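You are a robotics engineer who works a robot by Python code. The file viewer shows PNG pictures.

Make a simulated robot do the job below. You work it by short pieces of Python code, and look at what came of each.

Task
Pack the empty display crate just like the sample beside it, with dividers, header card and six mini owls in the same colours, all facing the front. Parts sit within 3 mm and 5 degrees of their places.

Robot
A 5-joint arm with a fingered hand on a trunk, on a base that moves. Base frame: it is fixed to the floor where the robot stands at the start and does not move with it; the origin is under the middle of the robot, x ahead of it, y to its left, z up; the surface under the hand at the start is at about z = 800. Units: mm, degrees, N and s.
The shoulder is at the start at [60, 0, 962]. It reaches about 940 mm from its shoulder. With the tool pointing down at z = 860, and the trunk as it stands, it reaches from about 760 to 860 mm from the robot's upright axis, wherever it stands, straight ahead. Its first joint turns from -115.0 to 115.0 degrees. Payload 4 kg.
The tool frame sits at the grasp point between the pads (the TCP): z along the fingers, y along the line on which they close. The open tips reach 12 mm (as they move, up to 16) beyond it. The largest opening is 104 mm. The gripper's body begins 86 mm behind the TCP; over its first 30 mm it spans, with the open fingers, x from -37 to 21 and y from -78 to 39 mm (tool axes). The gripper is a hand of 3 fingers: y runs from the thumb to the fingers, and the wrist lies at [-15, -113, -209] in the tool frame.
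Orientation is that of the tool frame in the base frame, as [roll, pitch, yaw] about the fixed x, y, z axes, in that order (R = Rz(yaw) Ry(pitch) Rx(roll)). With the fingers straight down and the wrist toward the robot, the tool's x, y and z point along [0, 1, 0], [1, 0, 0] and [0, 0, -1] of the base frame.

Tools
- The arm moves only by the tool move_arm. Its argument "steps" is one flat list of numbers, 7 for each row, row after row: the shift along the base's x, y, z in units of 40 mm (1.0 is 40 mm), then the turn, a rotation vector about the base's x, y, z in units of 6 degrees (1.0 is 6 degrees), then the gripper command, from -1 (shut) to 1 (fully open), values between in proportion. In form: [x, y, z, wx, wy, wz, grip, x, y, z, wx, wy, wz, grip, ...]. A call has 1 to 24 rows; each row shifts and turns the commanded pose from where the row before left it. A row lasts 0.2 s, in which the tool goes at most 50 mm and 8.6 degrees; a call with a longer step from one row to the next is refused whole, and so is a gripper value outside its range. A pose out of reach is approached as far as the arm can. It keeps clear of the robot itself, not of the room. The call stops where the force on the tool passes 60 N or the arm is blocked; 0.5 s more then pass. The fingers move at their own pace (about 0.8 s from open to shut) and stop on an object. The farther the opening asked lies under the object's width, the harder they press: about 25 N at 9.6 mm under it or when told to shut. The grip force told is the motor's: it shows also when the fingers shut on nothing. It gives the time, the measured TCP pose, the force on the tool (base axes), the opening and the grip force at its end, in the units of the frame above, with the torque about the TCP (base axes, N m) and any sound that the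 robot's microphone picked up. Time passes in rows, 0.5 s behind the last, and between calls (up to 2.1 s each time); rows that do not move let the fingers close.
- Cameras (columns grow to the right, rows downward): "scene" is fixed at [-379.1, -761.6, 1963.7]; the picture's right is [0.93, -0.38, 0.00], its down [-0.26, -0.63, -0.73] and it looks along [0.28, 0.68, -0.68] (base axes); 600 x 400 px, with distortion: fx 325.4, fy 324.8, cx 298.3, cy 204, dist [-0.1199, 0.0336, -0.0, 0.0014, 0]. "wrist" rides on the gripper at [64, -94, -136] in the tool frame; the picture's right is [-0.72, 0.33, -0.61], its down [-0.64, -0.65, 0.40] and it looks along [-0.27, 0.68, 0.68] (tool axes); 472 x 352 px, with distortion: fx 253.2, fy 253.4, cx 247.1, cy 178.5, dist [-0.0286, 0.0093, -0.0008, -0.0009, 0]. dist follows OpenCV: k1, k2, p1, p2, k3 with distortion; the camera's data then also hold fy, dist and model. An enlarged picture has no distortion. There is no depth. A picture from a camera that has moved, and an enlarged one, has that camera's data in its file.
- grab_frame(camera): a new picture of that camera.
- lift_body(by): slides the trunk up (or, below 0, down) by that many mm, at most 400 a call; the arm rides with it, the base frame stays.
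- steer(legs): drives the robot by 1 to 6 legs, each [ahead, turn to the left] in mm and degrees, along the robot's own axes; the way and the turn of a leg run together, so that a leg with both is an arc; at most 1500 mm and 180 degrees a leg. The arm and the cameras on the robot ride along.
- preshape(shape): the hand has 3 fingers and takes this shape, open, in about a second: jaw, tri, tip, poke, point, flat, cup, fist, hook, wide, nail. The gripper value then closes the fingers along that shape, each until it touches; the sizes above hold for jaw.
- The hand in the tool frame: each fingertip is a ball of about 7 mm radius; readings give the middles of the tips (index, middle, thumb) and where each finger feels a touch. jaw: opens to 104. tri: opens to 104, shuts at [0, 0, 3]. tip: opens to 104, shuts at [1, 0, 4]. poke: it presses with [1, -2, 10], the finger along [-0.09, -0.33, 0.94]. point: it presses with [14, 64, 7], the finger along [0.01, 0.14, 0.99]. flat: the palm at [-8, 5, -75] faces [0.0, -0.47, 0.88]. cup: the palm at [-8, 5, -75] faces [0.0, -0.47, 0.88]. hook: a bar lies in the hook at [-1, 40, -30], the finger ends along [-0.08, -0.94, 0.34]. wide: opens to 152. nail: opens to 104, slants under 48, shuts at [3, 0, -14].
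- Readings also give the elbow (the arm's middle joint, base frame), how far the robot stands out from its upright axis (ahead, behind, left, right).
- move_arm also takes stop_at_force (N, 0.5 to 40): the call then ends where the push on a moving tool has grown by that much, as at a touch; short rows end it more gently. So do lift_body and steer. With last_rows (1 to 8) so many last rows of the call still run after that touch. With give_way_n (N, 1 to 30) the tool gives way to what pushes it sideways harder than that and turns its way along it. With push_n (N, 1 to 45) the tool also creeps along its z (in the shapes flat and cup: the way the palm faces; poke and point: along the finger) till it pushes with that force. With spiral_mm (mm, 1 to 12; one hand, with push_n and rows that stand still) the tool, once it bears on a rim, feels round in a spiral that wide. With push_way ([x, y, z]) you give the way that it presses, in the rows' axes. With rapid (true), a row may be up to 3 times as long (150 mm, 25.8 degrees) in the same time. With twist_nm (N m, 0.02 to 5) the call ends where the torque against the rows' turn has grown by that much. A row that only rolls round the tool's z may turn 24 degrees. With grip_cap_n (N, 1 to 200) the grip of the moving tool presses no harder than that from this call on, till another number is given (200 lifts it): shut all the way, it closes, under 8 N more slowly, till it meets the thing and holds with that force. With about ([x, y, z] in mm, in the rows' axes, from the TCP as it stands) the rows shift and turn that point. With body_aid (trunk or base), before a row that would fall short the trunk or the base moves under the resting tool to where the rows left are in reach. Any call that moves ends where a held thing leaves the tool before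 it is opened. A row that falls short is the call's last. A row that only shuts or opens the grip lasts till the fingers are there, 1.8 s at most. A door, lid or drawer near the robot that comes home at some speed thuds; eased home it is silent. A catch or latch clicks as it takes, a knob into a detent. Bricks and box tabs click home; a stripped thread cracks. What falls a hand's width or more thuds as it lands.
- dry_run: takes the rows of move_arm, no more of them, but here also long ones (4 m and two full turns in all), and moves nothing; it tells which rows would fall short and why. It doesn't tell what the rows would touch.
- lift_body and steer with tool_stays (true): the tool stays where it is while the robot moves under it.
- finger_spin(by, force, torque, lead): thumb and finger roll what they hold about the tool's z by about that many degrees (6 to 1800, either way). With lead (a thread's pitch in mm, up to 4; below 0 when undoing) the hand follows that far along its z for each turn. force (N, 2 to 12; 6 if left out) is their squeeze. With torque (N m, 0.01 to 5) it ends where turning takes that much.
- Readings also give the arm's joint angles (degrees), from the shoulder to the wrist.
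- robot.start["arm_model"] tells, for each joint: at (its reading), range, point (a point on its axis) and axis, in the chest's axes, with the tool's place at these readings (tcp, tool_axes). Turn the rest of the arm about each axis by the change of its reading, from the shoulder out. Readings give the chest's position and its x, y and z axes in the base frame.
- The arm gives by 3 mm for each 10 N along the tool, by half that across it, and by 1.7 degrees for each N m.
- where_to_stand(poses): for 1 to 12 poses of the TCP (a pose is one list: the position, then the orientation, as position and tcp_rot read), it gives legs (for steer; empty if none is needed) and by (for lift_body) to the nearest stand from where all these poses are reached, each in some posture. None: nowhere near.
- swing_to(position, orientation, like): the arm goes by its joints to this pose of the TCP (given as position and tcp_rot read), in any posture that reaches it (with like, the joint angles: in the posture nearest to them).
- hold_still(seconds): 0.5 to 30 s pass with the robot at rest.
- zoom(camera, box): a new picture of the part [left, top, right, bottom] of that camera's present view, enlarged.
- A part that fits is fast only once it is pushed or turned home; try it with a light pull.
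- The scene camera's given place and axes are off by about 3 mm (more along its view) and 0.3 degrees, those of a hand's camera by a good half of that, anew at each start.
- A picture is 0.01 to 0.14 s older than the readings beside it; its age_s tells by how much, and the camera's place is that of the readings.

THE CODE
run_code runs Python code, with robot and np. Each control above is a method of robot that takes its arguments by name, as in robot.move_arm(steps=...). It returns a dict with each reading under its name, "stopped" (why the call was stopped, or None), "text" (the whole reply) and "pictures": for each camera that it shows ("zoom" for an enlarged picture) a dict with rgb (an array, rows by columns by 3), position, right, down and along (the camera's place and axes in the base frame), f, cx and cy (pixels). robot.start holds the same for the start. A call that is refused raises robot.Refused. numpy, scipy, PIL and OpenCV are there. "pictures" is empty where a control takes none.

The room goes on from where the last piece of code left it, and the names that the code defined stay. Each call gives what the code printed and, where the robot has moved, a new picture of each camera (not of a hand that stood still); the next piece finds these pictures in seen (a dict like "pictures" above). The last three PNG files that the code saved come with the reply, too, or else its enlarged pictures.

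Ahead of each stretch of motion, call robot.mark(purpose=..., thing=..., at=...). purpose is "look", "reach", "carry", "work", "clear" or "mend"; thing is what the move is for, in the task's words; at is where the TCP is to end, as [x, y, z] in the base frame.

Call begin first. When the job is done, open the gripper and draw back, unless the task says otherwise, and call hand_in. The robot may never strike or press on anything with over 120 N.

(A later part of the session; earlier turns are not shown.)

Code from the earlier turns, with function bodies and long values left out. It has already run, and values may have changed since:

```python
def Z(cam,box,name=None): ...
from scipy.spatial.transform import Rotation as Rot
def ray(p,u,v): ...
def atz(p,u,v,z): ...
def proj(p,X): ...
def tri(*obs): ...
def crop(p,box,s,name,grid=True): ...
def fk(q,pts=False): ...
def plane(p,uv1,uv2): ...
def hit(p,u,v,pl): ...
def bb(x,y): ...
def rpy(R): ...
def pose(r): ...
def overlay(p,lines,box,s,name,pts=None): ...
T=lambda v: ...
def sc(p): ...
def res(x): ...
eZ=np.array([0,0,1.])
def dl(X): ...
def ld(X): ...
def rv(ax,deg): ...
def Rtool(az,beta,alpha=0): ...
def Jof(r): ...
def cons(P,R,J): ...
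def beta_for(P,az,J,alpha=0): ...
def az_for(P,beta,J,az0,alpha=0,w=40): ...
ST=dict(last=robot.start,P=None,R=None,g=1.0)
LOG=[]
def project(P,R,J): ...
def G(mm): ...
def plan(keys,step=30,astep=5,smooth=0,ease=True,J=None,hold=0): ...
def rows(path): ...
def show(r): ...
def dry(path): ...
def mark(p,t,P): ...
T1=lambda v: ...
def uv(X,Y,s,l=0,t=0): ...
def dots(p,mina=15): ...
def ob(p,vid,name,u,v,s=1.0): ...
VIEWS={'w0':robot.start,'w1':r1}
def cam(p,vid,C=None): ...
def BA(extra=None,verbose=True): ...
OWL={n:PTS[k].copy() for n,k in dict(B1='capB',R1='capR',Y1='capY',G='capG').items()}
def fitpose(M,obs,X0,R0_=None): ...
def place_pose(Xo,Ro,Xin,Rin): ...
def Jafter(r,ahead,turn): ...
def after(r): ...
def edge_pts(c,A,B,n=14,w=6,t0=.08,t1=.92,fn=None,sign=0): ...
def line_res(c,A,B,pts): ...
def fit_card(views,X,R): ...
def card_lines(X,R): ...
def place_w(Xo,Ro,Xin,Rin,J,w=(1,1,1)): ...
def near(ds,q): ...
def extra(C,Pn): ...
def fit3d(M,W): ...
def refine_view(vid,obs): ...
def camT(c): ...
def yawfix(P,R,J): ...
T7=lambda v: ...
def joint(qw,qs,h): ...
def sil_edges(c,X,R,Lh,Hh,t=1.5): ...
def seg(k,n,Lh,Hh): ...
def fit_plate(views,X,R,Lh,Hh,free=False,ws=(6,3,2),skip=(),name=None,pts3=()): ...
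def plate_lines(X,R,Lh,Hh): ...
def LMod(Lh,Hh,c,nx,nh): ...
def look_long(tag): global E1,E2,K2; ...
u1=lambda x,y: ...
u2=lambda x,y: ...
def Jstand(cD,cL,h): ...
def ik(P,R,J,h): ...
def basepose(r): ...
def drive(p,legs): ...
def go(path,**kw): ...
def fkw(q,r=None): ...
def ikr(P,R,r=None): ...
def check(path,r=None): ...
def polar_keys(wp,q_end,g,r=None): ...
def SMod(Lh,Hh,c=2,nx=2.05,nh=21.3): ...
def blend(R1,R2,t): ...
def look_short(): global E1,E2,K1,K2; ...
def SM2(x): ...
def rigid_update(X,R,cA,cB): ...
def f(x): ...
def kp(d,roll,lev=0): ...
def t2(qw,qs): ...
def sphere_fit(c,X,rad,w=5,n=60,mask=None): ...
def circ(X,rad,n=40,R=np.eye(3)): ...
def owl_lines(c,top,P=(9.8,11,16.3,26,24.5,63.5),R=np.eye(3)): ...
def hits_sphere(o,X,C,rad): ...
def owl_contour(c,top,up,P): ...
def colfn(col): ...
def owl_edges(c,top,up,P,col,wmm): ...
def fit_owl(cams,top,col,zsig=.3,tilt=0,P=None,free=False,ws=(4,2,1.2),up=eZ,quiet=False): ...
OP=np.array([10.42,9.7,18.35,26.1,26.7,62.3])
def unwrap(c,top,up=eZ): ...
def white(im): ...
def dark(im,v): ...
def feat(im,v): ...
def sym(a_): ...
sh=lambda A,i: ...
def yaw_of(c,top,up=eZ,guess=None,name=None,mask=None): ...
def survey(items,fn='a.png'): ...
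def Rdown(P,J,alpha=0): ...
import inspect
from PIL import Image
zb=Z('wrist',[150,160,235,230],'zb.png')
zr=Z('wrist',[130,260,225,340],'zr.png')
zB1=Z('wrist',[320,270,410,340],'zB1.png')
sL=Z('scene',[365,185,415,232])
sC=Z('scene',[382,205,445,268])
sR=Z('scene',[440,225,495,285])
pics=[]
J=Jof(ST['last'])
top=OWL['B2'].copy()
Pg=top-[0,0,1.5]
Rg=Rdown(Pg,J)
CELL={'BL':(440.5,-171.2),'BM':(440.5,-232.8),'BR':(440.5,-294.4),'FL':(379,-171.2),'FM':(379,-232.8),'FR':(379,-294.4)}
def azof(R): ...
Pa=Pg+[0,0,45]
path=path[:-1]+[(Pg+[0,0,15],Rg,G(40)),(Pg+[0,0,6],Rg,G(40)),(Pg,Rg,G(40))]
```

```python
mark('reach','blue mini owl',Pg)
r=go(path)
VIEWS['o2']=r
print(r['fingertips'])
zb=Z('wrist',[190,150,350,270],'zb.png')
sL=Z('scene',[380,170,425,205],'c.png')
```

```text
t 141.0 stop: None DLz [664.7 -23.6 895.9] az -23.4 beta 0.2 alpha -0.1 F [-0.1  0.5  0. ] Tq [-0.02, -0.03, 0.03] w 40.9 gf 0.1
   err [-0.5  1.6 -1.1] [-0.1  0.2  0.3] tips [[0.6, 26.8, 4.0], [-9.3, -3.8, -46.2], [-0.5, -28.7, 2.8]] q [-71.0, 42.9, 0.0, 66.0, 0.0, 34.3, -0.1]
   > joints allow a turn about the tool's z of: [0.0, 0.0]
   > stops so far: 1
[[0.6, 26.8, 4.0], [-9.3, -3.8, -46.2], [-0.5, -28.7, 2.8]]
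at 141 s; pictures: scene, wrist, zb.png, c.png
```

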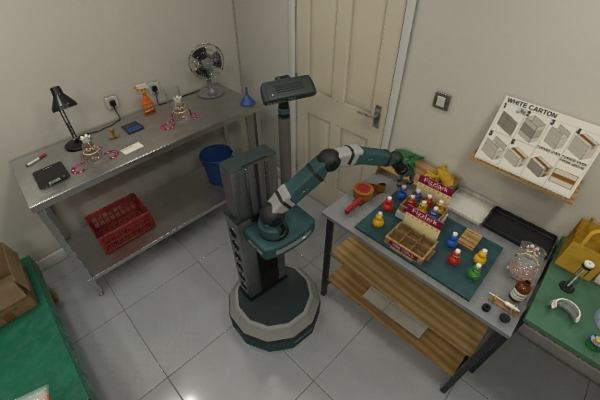

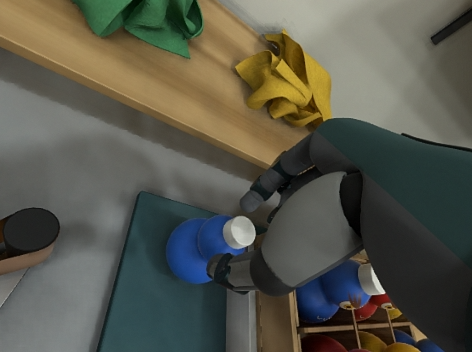

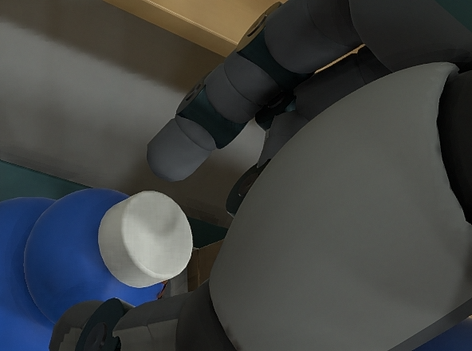

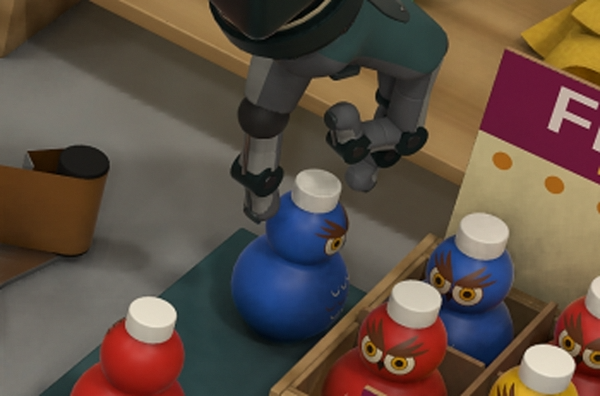

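```python
zb=Z('wrist',[155,195,275,290],'zb.png')
t,u=fit_owl([cam(zb,'o2')],OWL['B2'],'B',zsig=.3)
t2,u=fit_owl([cam(zb,'o2'),cam(sL,'s')],OWL['B2'],'B',zsig=3)
P,R=pose(r)
print('in tool',R.T@(t-P),R.T@(t2-P))
tips=np.array(r['fingertips'])
overlay(cam(zb,'o2'),owl_lines(cam(zb,'o2'),t2,OP),[0,0,zb['rgb'].shape[1],zb['rgb'].shape[0]],2,'a.png',pts=[P+R@tips[0],P+R@tips[2]])
overlay(cam(sL,'s'),owl_lines(cam(sL,'s'),t2,OP),[0,0,600,396],2,'b.png',pts=[P+R@tips[0],P+R@tips[2]])
```

```text
n [76] med 0.55 top [664.6 -24.6 899. ] tilt [-0. -0.]
n [76, 77] med 1.07 top [664.8 -24.9 898.8] tilt [ 0. -0.]
in tool [-1.   0.3 -3.1] [-1.1  0.6 -2.9]
at 141 s; pictures: zb.png, a.png, b.png
```

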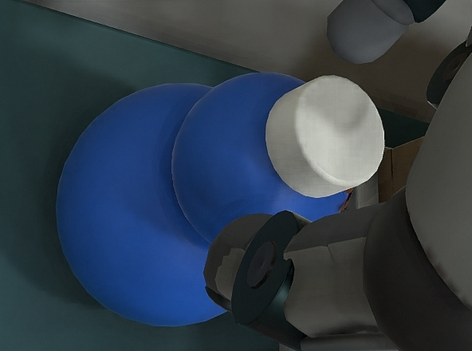

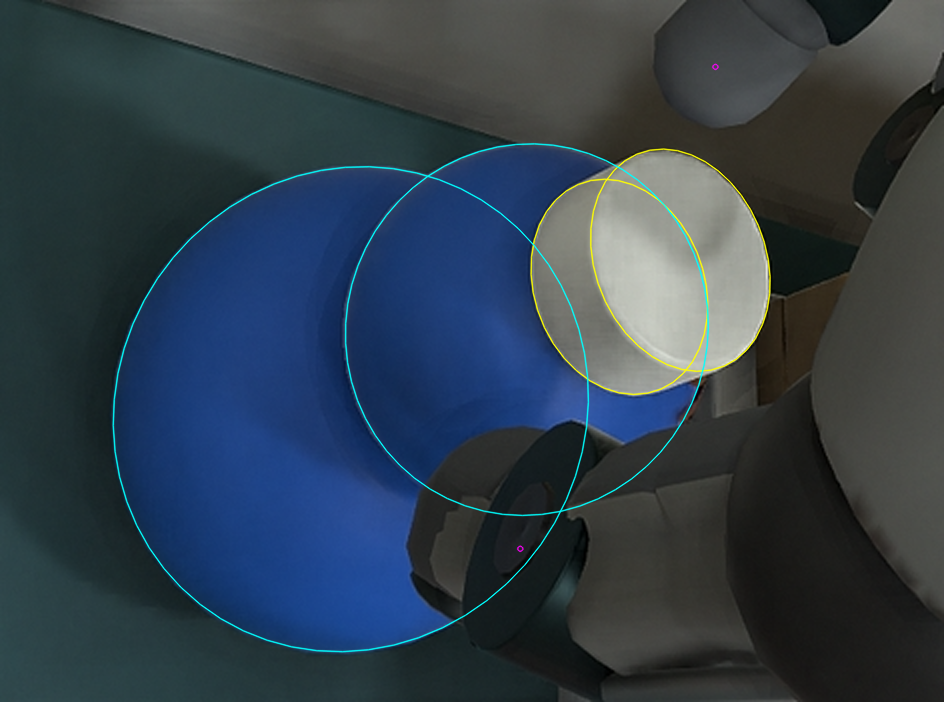

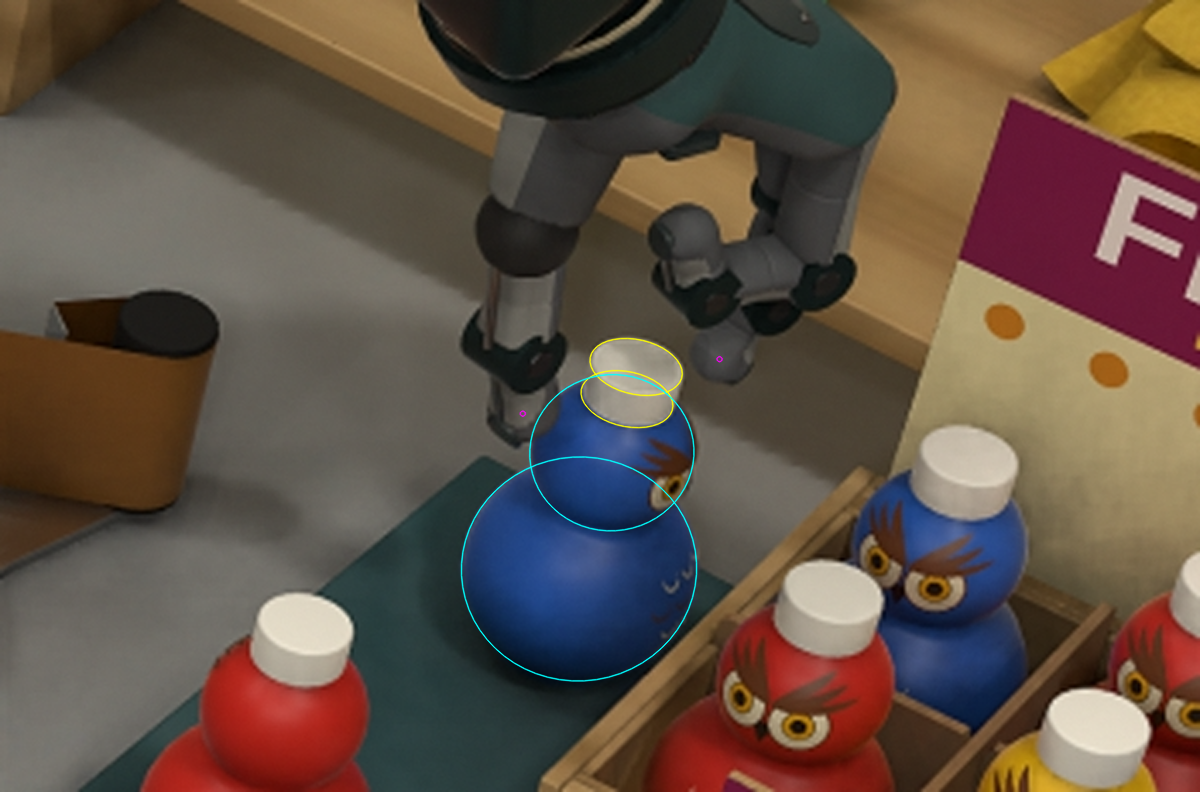

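```python
P,R=pose(ST['last'])
Pn=ST['P']+R@np.array([-1.0,1.2,-1.2])
mark('work','blue mini owl',Pn)
r=go([(Pn,Rdown(Pn,J),G(28))])
r=robot.finger_spin(by=78,force=5)
print(r['text'])
ST['last']=r;LOG.append(r)
VIEWS['o3']=r
zb=Z('wrist',[155,195,275,290],'zb.png')
sL=Z('scene',[380,170,425,205],'c.png')
t,u=fit_owl([cam(zb,'o3'),cam(sL,'s')],OWL['B2'],'B',zsig=1,tilt=3)
P,R=pose(r);print('in tool',R.T@(t-P))
pics=[]
for c in [cam(zb,'o3'),cam(sL,'s')]:
    y,s_,p=yaw_of(c,t,u);pics.append(p);print(y,s_)
Image.fromarray(np.vstack(pics)).save('a.png')
```

```text
t 141.8 stop: None DLz [666.9 -25.3 897.7] az -23.5 beta 0.2 alpha -0.1 F [-0.7 -0.1  0.2] Tq [-0.05, 0.0, 0.02] w 30.4 gf 5.2
   err [ 1.   1.3 -0.5] [-0.1  0.2  0.3] tips [[0.0, 19.6, 2.5], [-9.6, -4.6, -48.5], [-0.4, -18.8, 1.9]] q [-70.9, 43.0, 0.0, 65.5, 0.0, 34.6, -0.2]
   > joints allow a turn about the tool's z of: [0.0, 0.0]
   > stops so far: 1
time_s: 150.7
position: [626.0, 231.3, 897.6]
tcp_rot: [-179.9, 0.2, 89.0]
wrist_force: [0.0, -0.3, 1.1]
mean force: [0.23, -0.18, 0.47]
torque: [0.03, -0.03, -0.04]
gripper_width: 22.4
grip_force: 0.0
shape: tip
fingertips: [[8.3, 17.8, 4.8], [-7.7, -3.3, -50.0], [-9.0, -18.3, 2.7]]
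joint angles: [-70.9, 43.0, 0.0, 65.5, 0.0, 34.6, -0.2]
elbow: [164.5, 224.9, 1185.5]
trunk travel left (down, up): [-475.0, 515.0]
robot x, y, heading: [-111.7, 289.6, -71.9]
stands out: [321.0, 286.0, 733.0, 326.0]
chest position: [-114.0, 287.7, 962.6]
chest axes: [[0.3083, -0.9513, 0.0], [0.9513, 0.3083, -0.0003], [0.0003, 0.0001, 1.0]]
stops so far: 1
fingers rolled: 80.0
strokes: 3
n [74, 65] med 1.07 top [664.8 -26.4 899.6] tilt [ 0.1 -0.3]
in tool [-1.8 -1.5 -2. ]
165.9720530812319 0.5585246583012848
164.6258957900518 0.3970289834883615
at 151 s; pictures: scene, wrist, zb.png, c.png, a.png
```

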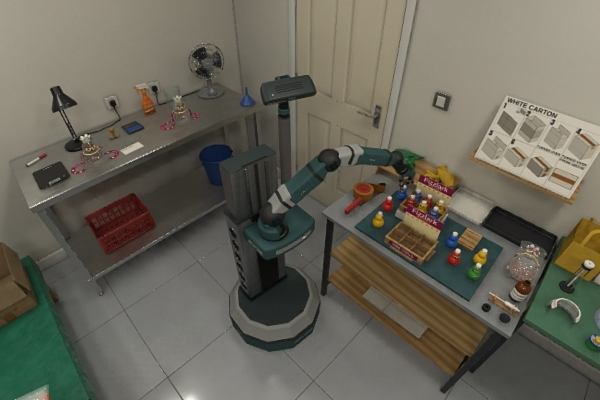

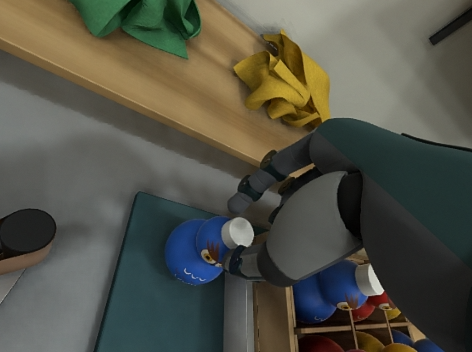

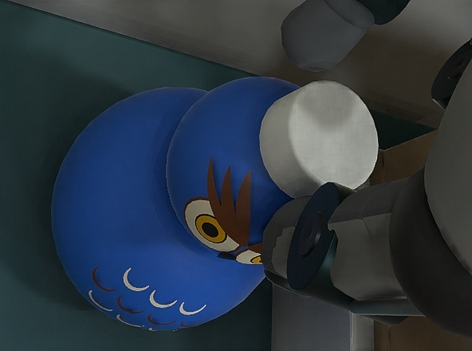

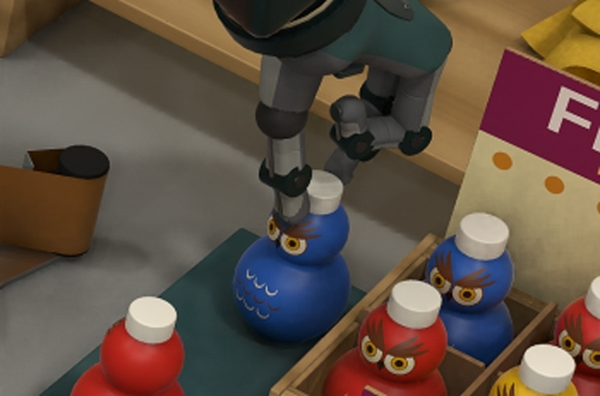

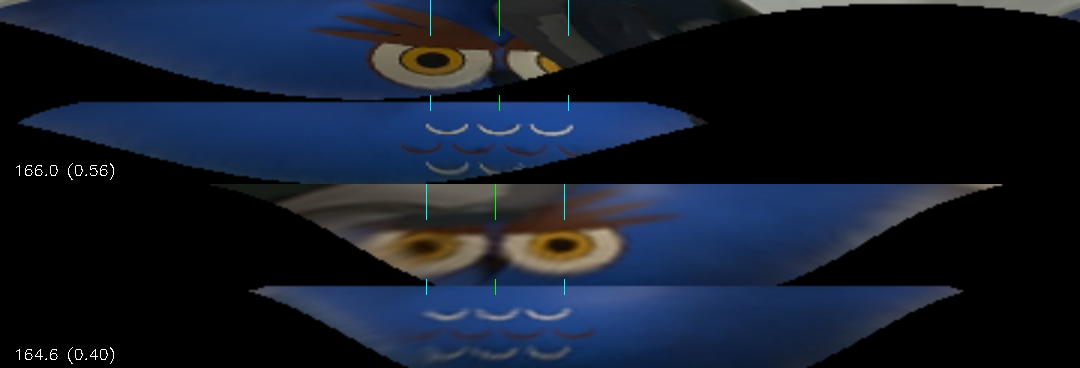

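```python
OWL['B2']=t
def look(k,vid,sbox,top=None,tilt=1,zsig=1,guess=None,wbox=[155,195,275,290],show_=True):
    r=ST['last'];VIEWS[vid]=r
    zb=Z('wrist',wbox,'zb.png' if show_ else None);zs=Z('scene',sbox,'c.png' if show_ else None)
    cw,cs=cam(zb,vid),cam(zs,'s')
    top=OWL[k] if top is None else top
    t,u=fit_owl([cw,cs],top,k[0],zsig=zsig,tilt=tilt)
    P,R=pose(r);print('in tool',(R.T@(t-P)).round(1),'up in tool',np.degrees(R.T@u)[:2].round(1))
    pics=[];ys=[]
    for c in (cw,cs):
        tt,uu=fit_owl([c],t,k[0],up=u,quiet=True)
        y,s_,p=yaw_of(c,tt,u,guess=guess);pics.append(p);ys.append((round(y,1),round(s_,2)))
    print('facing wrist, scene',ys)
    Image.fromarray(np.vstack(pics)).save('a.png')
    LOOK.update(cw=cw,cs=cs,t=t,u=u,ys=ys)
    return t,u,ys
LOOK={}
def spin(by,force=5):
    r=robot.finger_spin(by=by,force=force);ST['last']=r;LOG.append(r)
    print('spin',by,'rolled',r.get('fingers rolled'),'strokes',r.get('strokes'),'stopped',r['stopped'],'tips',r['fingertips'],'w',r['gripper_width'],'t',r['time_s'])
    return r
r=spin(-24)
t,u,ys=look('B2','o4',[380,170,425,205])
```

```text
spin -24 rolled -21.0 strokes 2 stopped None tips [[0.4, 21.4, 4.5], [-9.5, -2.6, -49.7], [-0.5, -18.9, 2.7]] w 22.0 t 157.7
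n [67, 81] med 1.08 top [666.5 -27.9 899.5] tilt [ 0.1 -0.3]
in tool [-2.5  0.6 -1.9] up in tool [-0.4  0.1]
facing wrist, scene [(np.float64(198.3), np.float64(0.13)), (np.float64(197.1), np.float64(0.55))]
at 158 s; pictures: scene, wrist, zb.png, c.png, a.png
```

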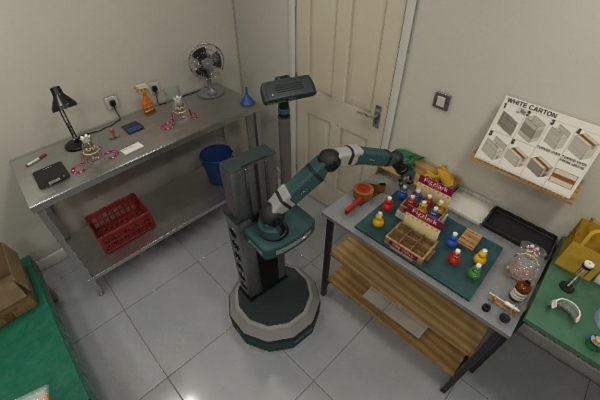

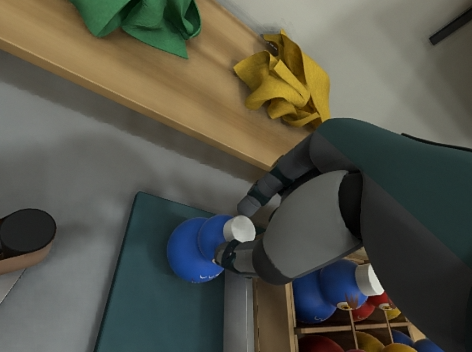

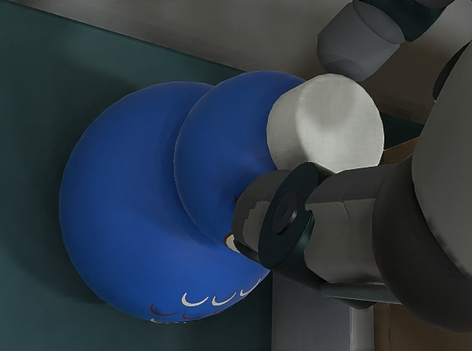

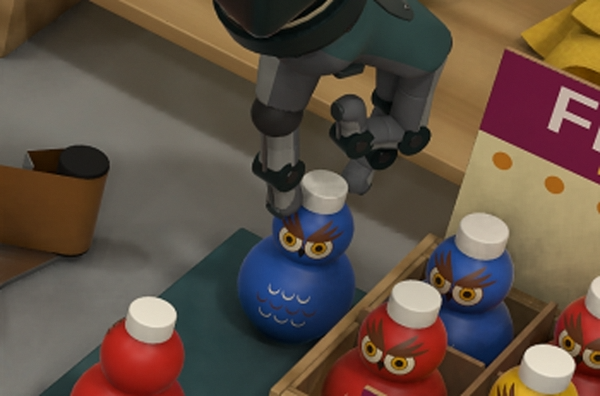

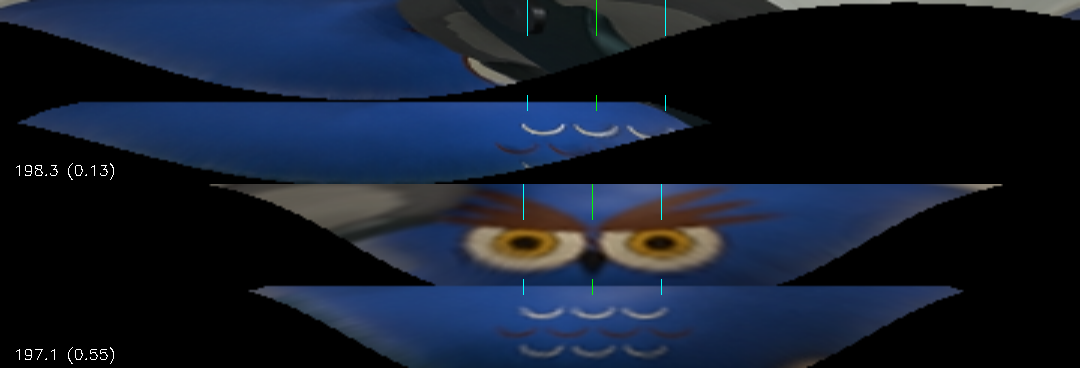

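```python
OWL['B2']=t
P,R=pose(ST['last'])
Pn=ST['P']+R@np.array([-2.6,0.3,0])
Rn=Rdown(Pn,J)
mark('reach','blue mini owl',Pn)
r=go([(Pn,Rn,G(26)),(Pn,Rn,G(26)),(Pn,Rn,-1),(Pn,Rn,-1)],grip_cap_n=6)
print(r['text'])
t,u,ys=look('B2','o5',[380,170,425,205])
```

```text
t 159.6 stop: None DLz [664.  -28.5 896.9] az -23.9 beta 0.0 alpha -0.1 F [ 0.6 -0.3  0.6] Tq [0.01, 0.01, -0.01] w 15.0 gf 6.2
   err [-1.1  0.6 -1.3] [0.  0.1 0.1] tips [[0.8, 15.1, 3.8], [-8.0, -4.3, -53.5], [0.0, -16.0, 2.9]] q [-70.7, 43.1, 0.0, 65.4, 0.0, 34.6, 0.0]
   > mean force: [0.02, -0.06, 0.21]
   > touch: [[1.1, 10.7, 3.8], -, [-0.5, -9.8, 3.2]]
   > joints allow a turn about the tool's z of: [0.0, 0.0]
   > stops so far: 1
time_s: 159.6
position: [624.6, 227.2, 896.9]
tcp_rot: [-179.9, 0.0, 88.6]
wrist_force: [0.7, 0.0, 0.6]
mean force: [0.02, -0.06, 0.21]
torque: [0.01, 0.01, -0.01]
gripper_width: 15.0
grip_force: 6.2
shape: tip
fingertips: [[0.8, 15.1, 3.8], [-8.0, -4.3, -53.5], [0.0, -16.0, 2.9]]
touch: [[1.1, 10.7, 3.8], -, [-0.5, -9.8, 3.2]]
joint angles: [-70.7, 43.1, 0.0, 65.4, 0.0, 34.6, 0.0]
elbow: [161.7, 226.9, 1181.1]
joints allow a turn about the tool's z of: [0.0, 0.0]
trunk travel left (down, up): [-475.0, 515.0]
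robot x, y, heading: [-111.7, 289.6, -71.9]
stands out: [324.0, 286.0, 728.0, 326.0]
chest position: [-114.0, 287.7, 962.6]
chest axes: [[0.3083, -0.9513, 0.0], [0.9513, 0.3083, -0.0003], [0.0003, 0.0001, 1.0]]
stops so far: 1
n [66, 78] med 0.92 top [665.7 -26.8 899.5] tilt [ 1.3 -1.1]
in tool [ 2.3  0.8 -2.6] up in tool [-0.5  1.5]
facing wrist, scene [(np.float64(199.8), np.float64(0.25)), (np.float64(203.0), np.float64(0.53))]
at 160 s; pictures: scene, wrist, zb.png, c.png, a.png
```

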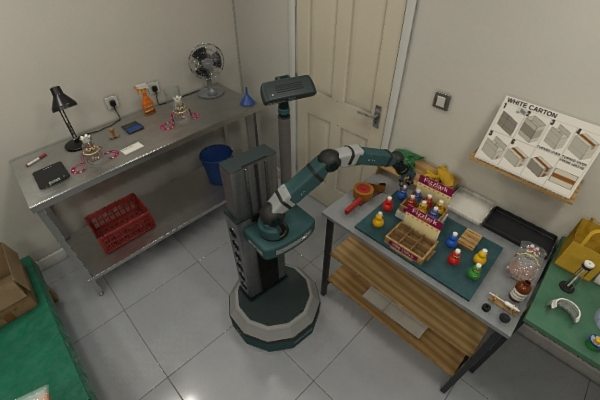

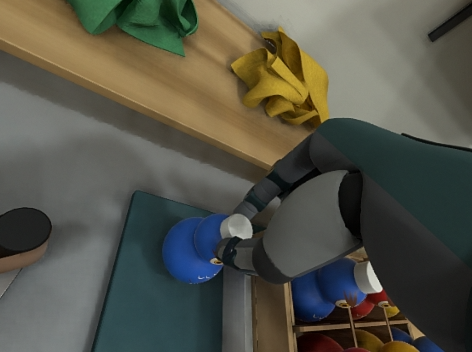

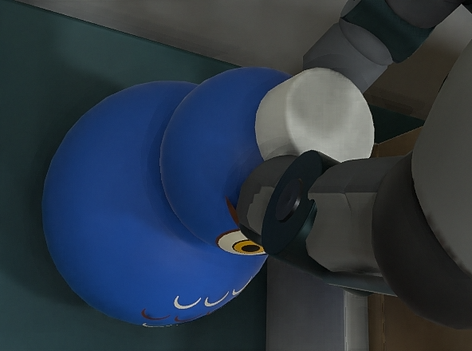

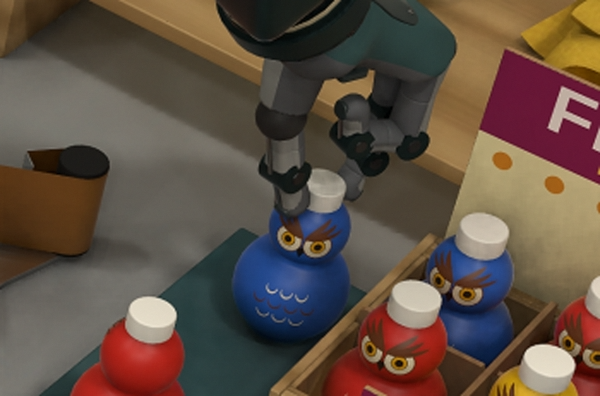

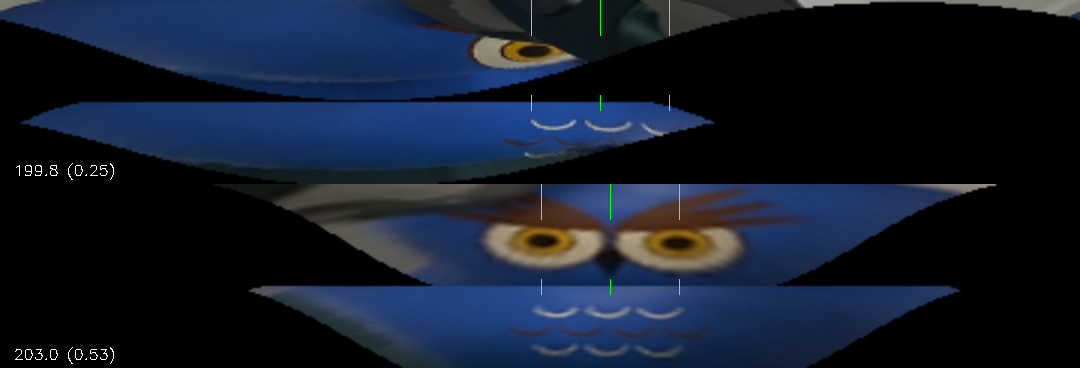

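```python
cw,cs=LOOK['cw'],LOOK['cs']
P,R=pose(ST['last'])
t0=P+R@np.array([0,0,-2.5])
t,u=fit_owl([cw,cs],t0,'B',zsig=1,tilt=3,ws=(6,4,3,2,1.2))
print((R.T@(t-P)).round(1))
def Rup(u):
    a=np.cross(eZ,u);return Rot.from_rotvec(a).as_matrix()
overlay(cw,owl_lines(cw,t,OP,Rup(u)),[0,0,cw['rgb'].shape[1],cw['rgb'].shape[0]],2,'b.png')
overlay(cs,owl_lines(cs,t,OP,Rup(u)),[150,100,450,396],3,'c.png')
pics=[]
for c in (cw,cs):
    tt,uu=fit_owl([c],t,'B',up=u)
    y,s_,p=yaw_of(c,tt,u);pics.append(p);print(y,s_)
Image.fromarray(np.vstack(pics)).save('a.png')
print(OP)
```

```text
n [66, 78] med 0.93 top [665.7 -26.8 899.5] tilt [ 1.3 -1.1]
[ 2.3  0.8 -2.6]
n [67] med 2.16 top [664.3 -25.3 900. ] tilt [ 0. -0.]
199.81939172425814 0.24791828780799116
n [66] med 2.21 top [665.4 -25.9 899.5] tilt [ 0. -0.]
203.00816311086308 0.5336378125946105
[10.4  9.7 18.4 26.1 26.7 62.3]
at 160 s; pictures: b.png, c.png, a.png
```

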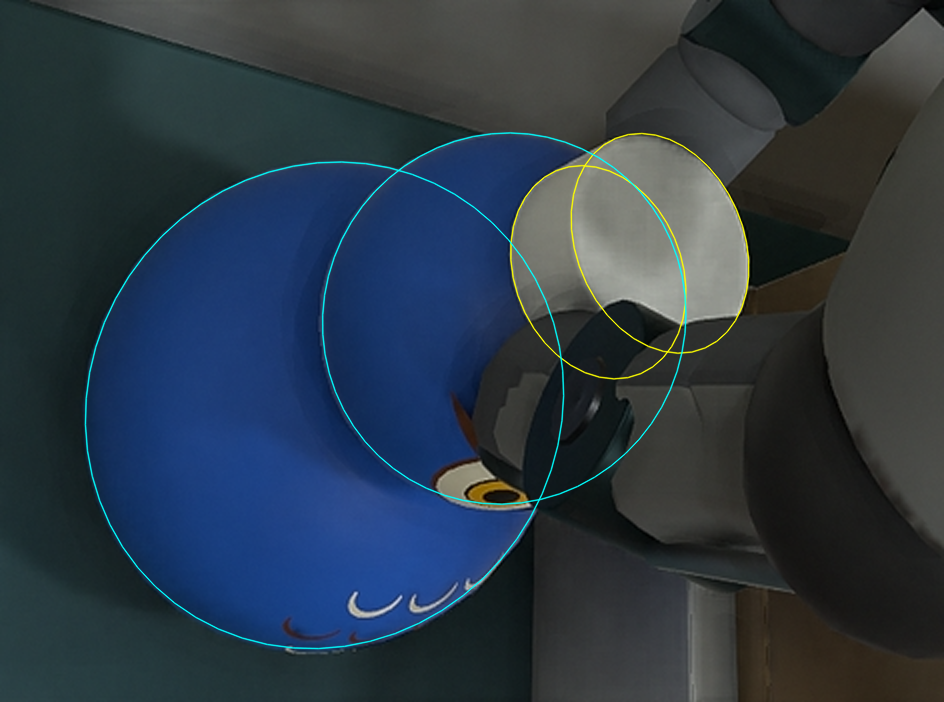

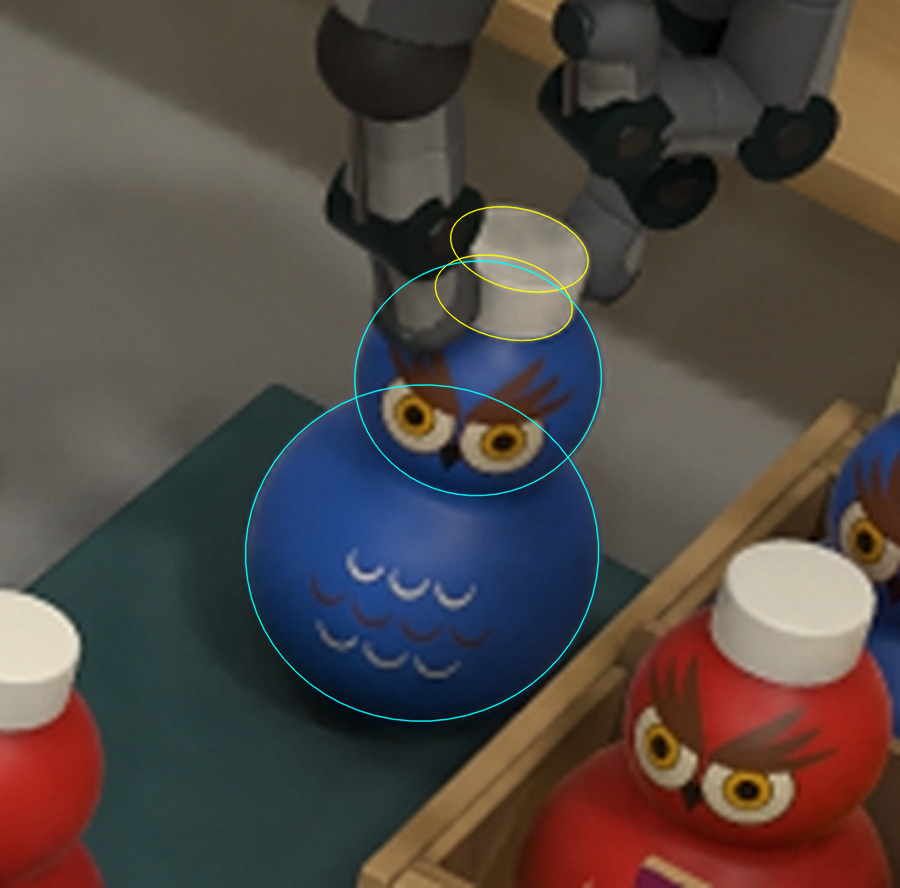

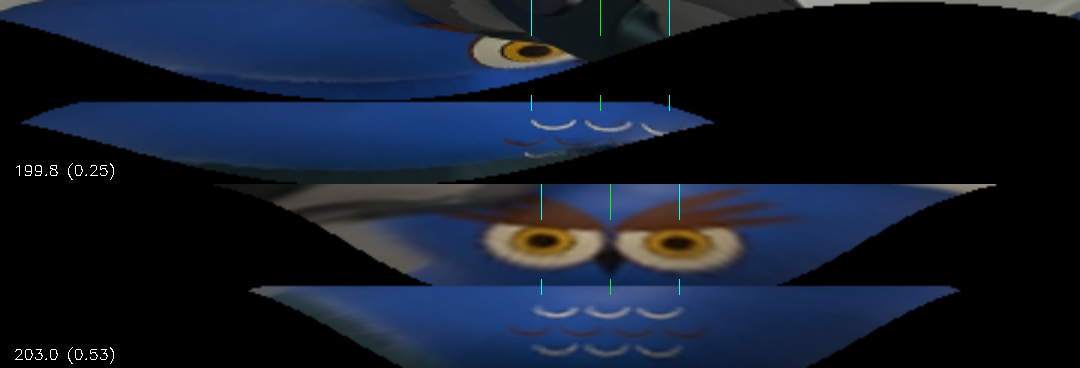

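```python
src=inspect.getsource(fit_owl).replace("quiet=False):","quiet=False,keep=False):").replace("x[3:5]/(tilt*1.745+1e-2)","(x[3:5]-keep*dl(up)[:2]*100)/(tilt*1.745+1e-2)")
exec(src)
def look(k,vid,sbox,top=None,tilt=3,zsig=1,guess=None,wbox=[155,195,275,290],show_=True):
    r=ST['last'];VIEWS[vid]=r
    zb=Z('wrist',wbox);zs=Z('scene',sbox)
    cw,cs=cam(zb,vid),cam(zs,'s')
    top=OWL[k] if top is None else top
    t,u=fit_owl([cw,cs],top,k[0],zsig=zsig,tilt=tilt,ws=(6,4,2,1.2))
    P,R=pose(r);print('in tool',(R.T@(t-P)).round(1),'up in tool',np.degrees(R.T@u)[:2].round(1),'bottom',dl(t-86*u).round(1))
    pics=[];ys=[]
    for c in (cw,cs):
        tt,uu=fit_owl([c],t,k[0],up=u,quiet=True,keep=True)
        y,s_,p=yaw_of(c,tt,u,guess=guess);pics.append(p);ys.append((round(float(y),1),round(float(s_),2)))
    print('facing wrist, scene',ys)
    Image.fromarray(np.vstack(pics)).save('a.png')
    if show_:
        overlay(cw,owl_lines(cw,t,OP,Rup(u)),[0,0,cw['rgb'].shape[1],cw['rgb'].shape[0]],2,'b.png')
        overlay(cs,owl_lines(cs,t,OP,Rup(u)),[0,0,cs['rgb'].shape[1],cs['rgb'].shape[0]],2,'c.png')
    LOOK.update(cw=cw,cs=cs,t=t,u=u,ys=ys)
    return t,u,ys
t,u,ys=look('B2','o5',[380,170,425,205],show_=False)
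hs=Z('scene',[385,155,425,192]);hw=Z('wrist',[215,105,385,245])
crop(hs,[0,0,600,hs['rgb'].shape[0]],2,'b.png');crop(hw,[0,0,472,hw['rgb'].shape[0]],2,'c.png')
```

```text
n [66, 76] med 0.97 top [665.7 -26.8 899.5] tilt [ 1.3 -1.1]
in tool [ 2.3  0.8 -2.6] up in tool [-0.5  1.5] bottom [663.8 -25.1 813.5]
facing wrist, scene [(200.8, 0.32), (199.4, 0.55)]
at 160 s; pictures: a.png, b.png, c.png
```

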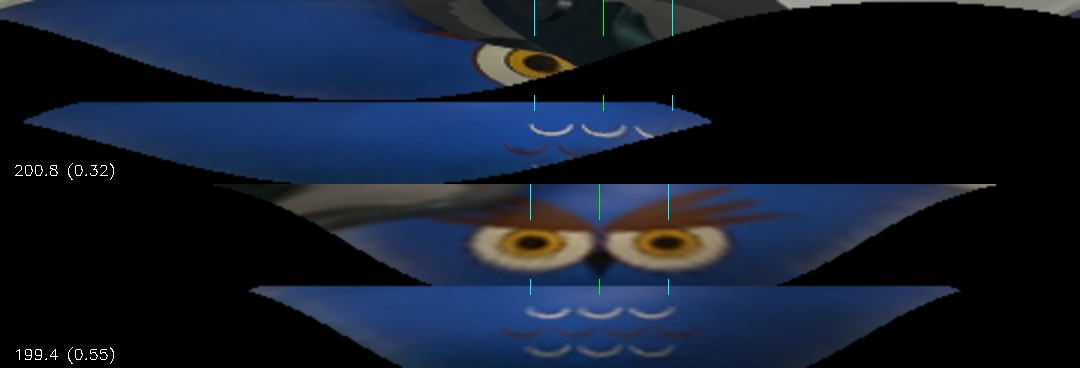

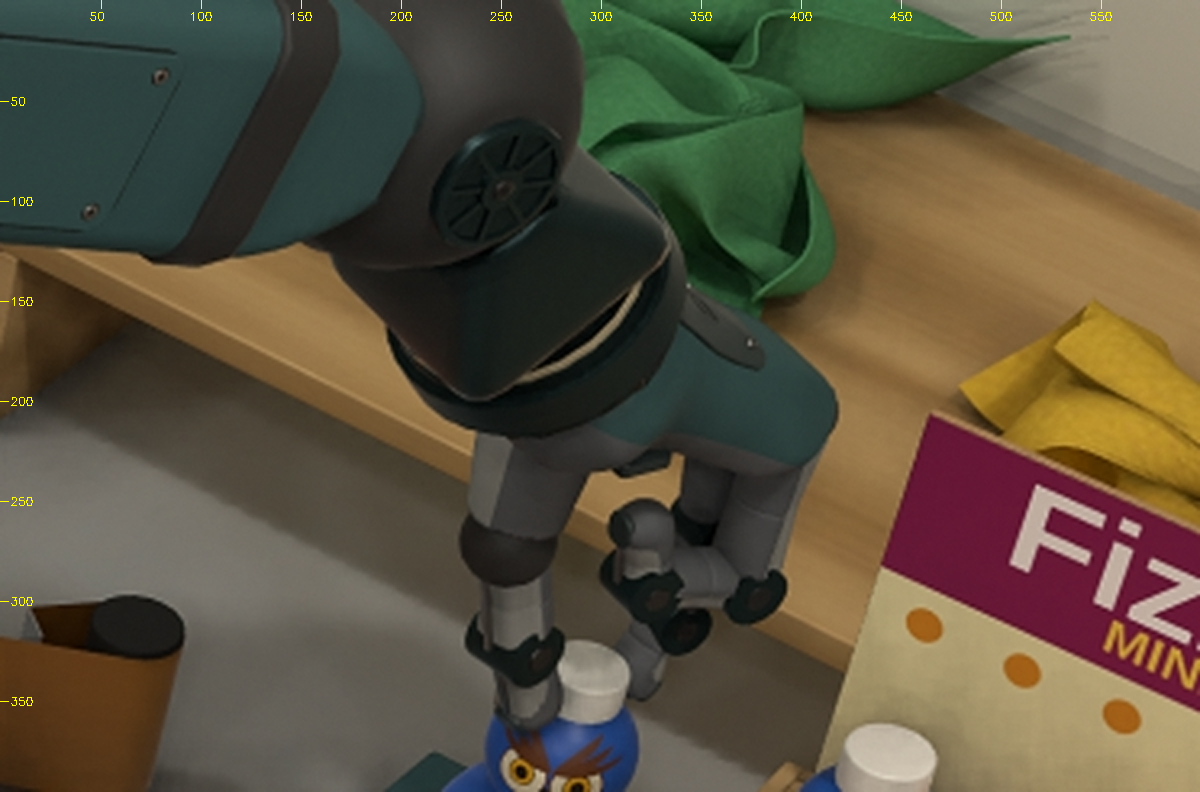

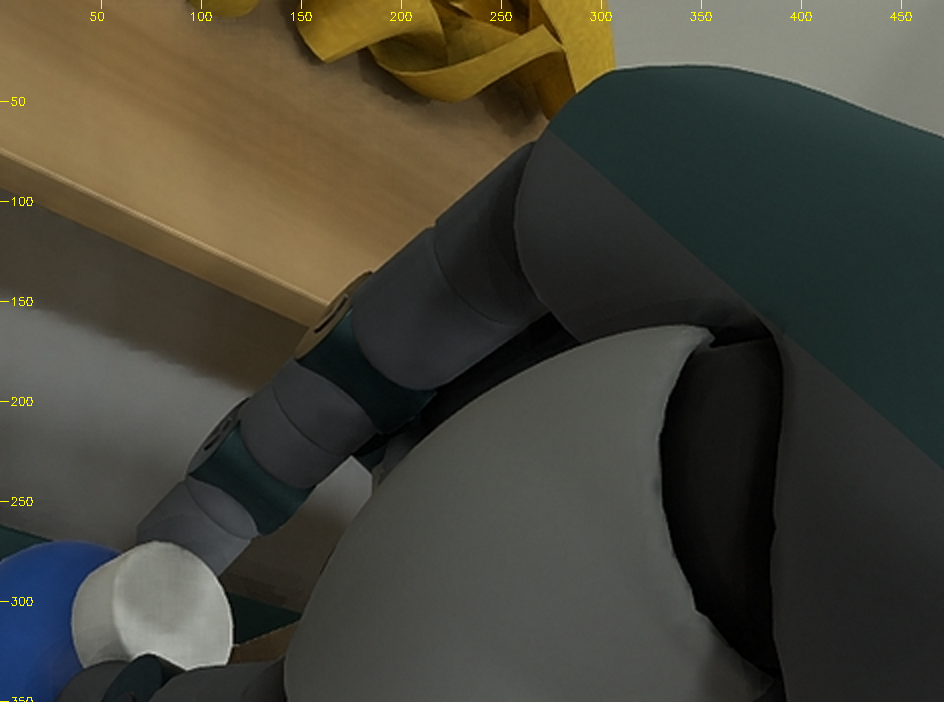

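```python
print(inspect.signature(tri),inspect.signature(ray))
cw,cs=cam(hw,'o5'),cam(hs,'s');P,R=pose(ST['last'])
def tri2(obs):
    A=np.zeros((3,3));b=np.zeros(3)
    for c,u_,v_ in obs:
        d=np.array(c['along'])+np.array(c['right'])*(u_-c['cx'])/c['f']+np.array(c['down'])*(v_-c['cy'])/c['f'];d/=np.linalg.norm(d)
        M=np.eye(3)-np.outer(d,d);A+=M;b+=M@np.array(c['position'])
    return np.linalg.solve(A,b)
for nm,w,s in [('PIP',(190,180),(349,255)),('DIP',(130,235),(334,303))]:
    X=tri2([(cw,*w),(cs,*s)]);print(nm,(R.T@(X-P)).round(1),proj(cw,X),proj(cs,X))
# disc centres on a plane of known x
def on_x(c,u_,v_,x):
    d=np.array(c['along'])+np.array(c['right'])*(u_-c['cx'])/c['f']+np.array(c['down'])*(v_-c['cy'])/c['f']
    o=R.T@(np.array(c['position'])-P);d=R.T@d;return (o+d*(x-o[0])/d[0]).round(1)
for x in (14,16,18,20,22): print(x,on_x(cw,165,157,x),on_x(cw,109,217,x))
for x in (-2,-4,-6): print('idx DIP inner',on_x(cs,343,315,x))
for x in (-22,-25): print('mid PIP',on_x(cs,378,298,x))
```

```text
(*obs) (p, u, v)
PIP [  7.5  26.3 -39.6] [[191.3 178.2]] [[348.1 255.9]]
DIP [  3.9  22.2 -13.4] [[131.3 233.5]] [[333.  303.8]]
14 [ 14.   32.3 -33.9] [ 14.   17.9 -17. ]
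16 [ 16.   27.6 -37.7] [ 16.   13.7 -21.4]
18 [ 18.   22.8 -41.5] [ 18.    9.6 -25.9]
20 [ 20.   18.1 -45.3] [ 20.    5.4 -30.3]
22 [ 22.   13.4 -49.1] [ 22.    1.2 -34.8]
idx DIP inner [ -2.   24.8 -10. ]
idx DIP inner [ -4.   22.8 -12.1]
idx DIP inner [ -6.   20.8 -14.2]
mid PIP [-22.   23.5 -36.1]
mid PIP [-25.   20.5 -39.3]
at 160 s; pictures: none, as the robot has not moved
```

```python
mark('carry','blue mini owl',ld([*CELL['BL'],904]))
P0=ST['P'].copy()
path=[(P0+[0,0,h],Rdown(P0+[0,0,h],J),-1) for h in (4,12,24)]
r=go(path)
P,R=pose(r)
t,u,ys=look('B2','o6',[380,168,425,203],top=P+R@np.array([2,0.5,-2.6]))
```

```text
t 160.6 stop: None DLz [666.  -26.7 922.9] az -23.9 beta 0.0 alpha -0.1 F [-0.8  0.7 -1. ] Tq [0.0, -0.01, -0.01] w 14.8 gf 6.0
   err [0.8 2.4 0.7] [0.  0.1 0.1] tips [[0.8, 15.1, 3.8], [-7.7, -2.3, -58.9], [0.0, -16.0, 2.9]] q [-70.7, 42.2, 0.0, 62.7, 0.0, 38.1, 0.0]
   > touch: [[1.6, 10.5, 4.4], -, [0.0, -10.3, 3.3]]
   > joints allow a turn about the tool's z of: [0.0, 0.0]
   > stops so far: 1
n [67, 58] med 1.42 top [665.2 -27.  924.5] tilt [ 0.7 -0.9]
in tool [-0.5 -0.6 -1.6] up in tool [-0.5  0.9] bottom [664.1 -25.7 838.5]
facing wrist, scene [(200.1, 0.36), (199.5, 0.56)]
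at 161 s; pictures: scene, wrist, a.png, b.png, c.png
```

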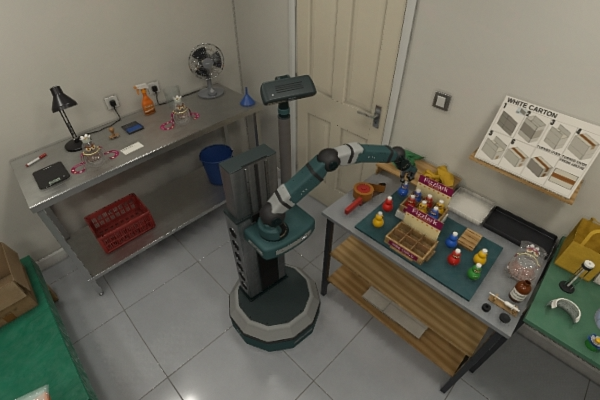

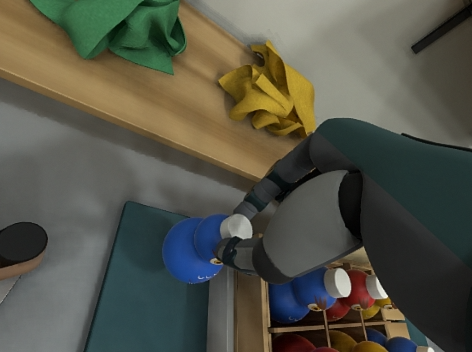

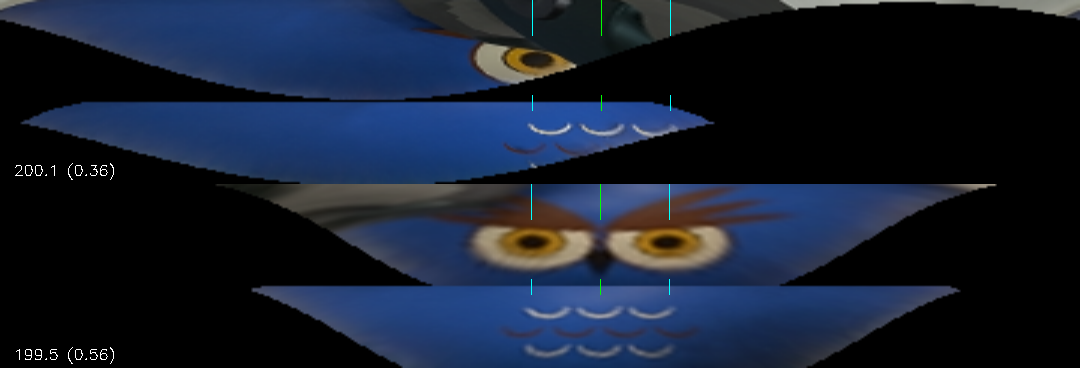

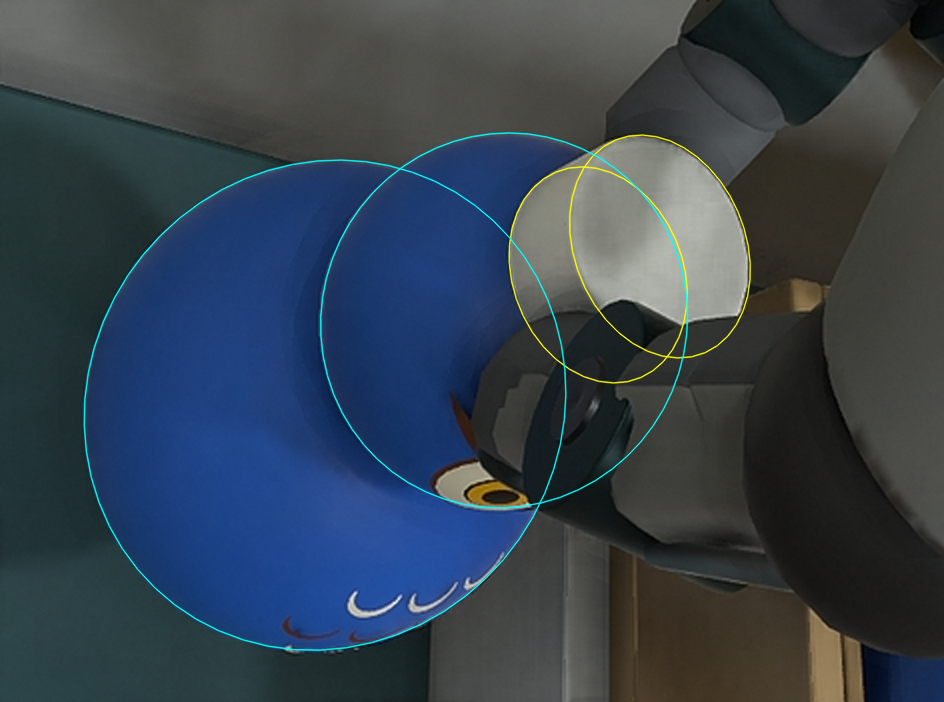

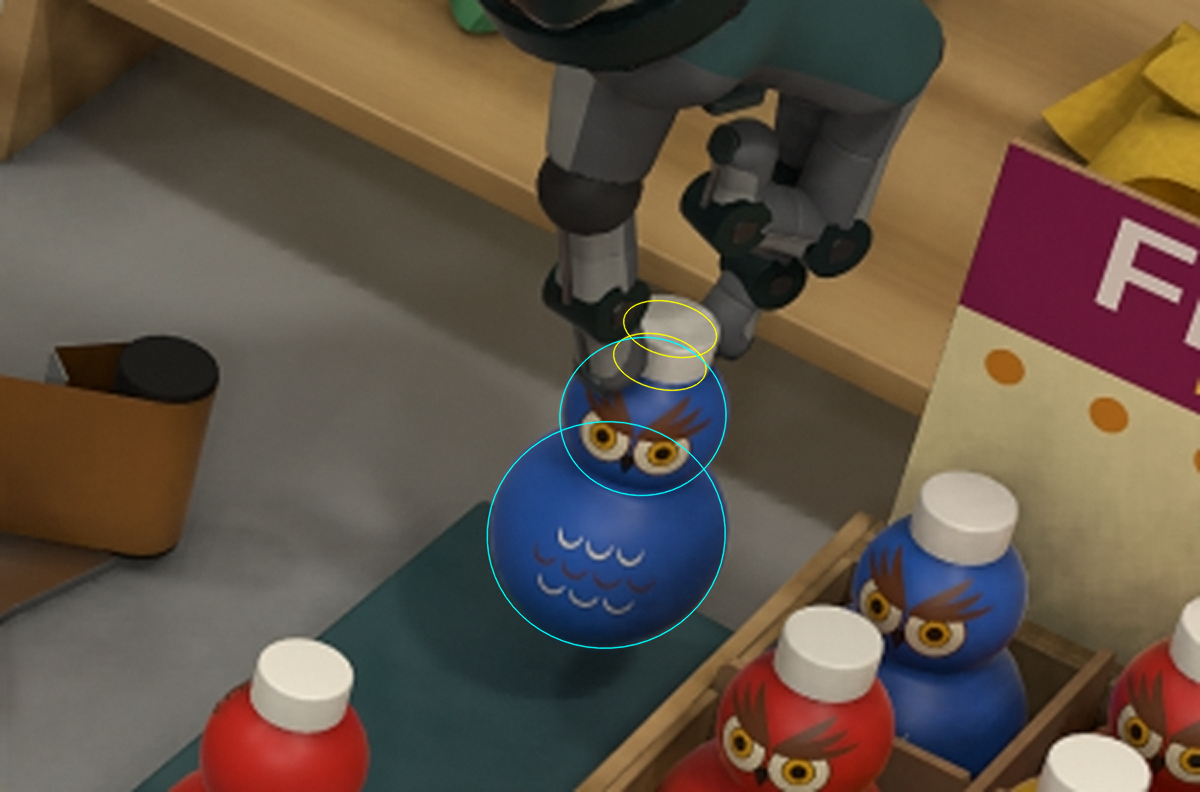

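```python
def K(D,L,z,g=-1): 
    P=ld([D,L,z]);return (P,Rdown(P,J),g)
path=plan([K(655,-28,960),K(605,-28,1002),K(505,-48,1006),K(442,-112,992),K(437,-166,966),K(439.5,-171.2,936)],step=32,smooth=.8)
for P,R,g in path: print(dl(P).round(1),round(azof(R),1))
d=robot.dry_run(steps=rows(path));print(d['text'])
```

```text
[661.3 -28.7 936.6] -24.0
[648.2 -28.1 962. ] -24.3
[627.8 -28.  982.8] -25.1
[603.4 -29.4 997.6] -26.0
[ 575.7  -33.9 1003.2] -27.6
[ 546.5  -39.7 1004.3] -29.4
[ 517.9  -46.8 1005. ] -31.2
[ 493.3  -60.8 1003.1] -33.6
[472.3 -81.3 998.7] -36.5
[ 452.9 -102.7  993.5] -39.4
[ 441.6 -126.7  984.6] -41.9
[ 438.5 -151.7  971. ] -44.0
[ 438.3 -168.7  950.7] -45.1
[ 439.5 -171.2  936. ] -45.2
every row is in reach
fingertips at the last pose, as now bent (base frame): [[485.0, 5.0, 932.0], [466.0, 3.0, 995.0], [456.0, 16.0, 933.0]]
at 161 s; pictures: scene, wrist
```

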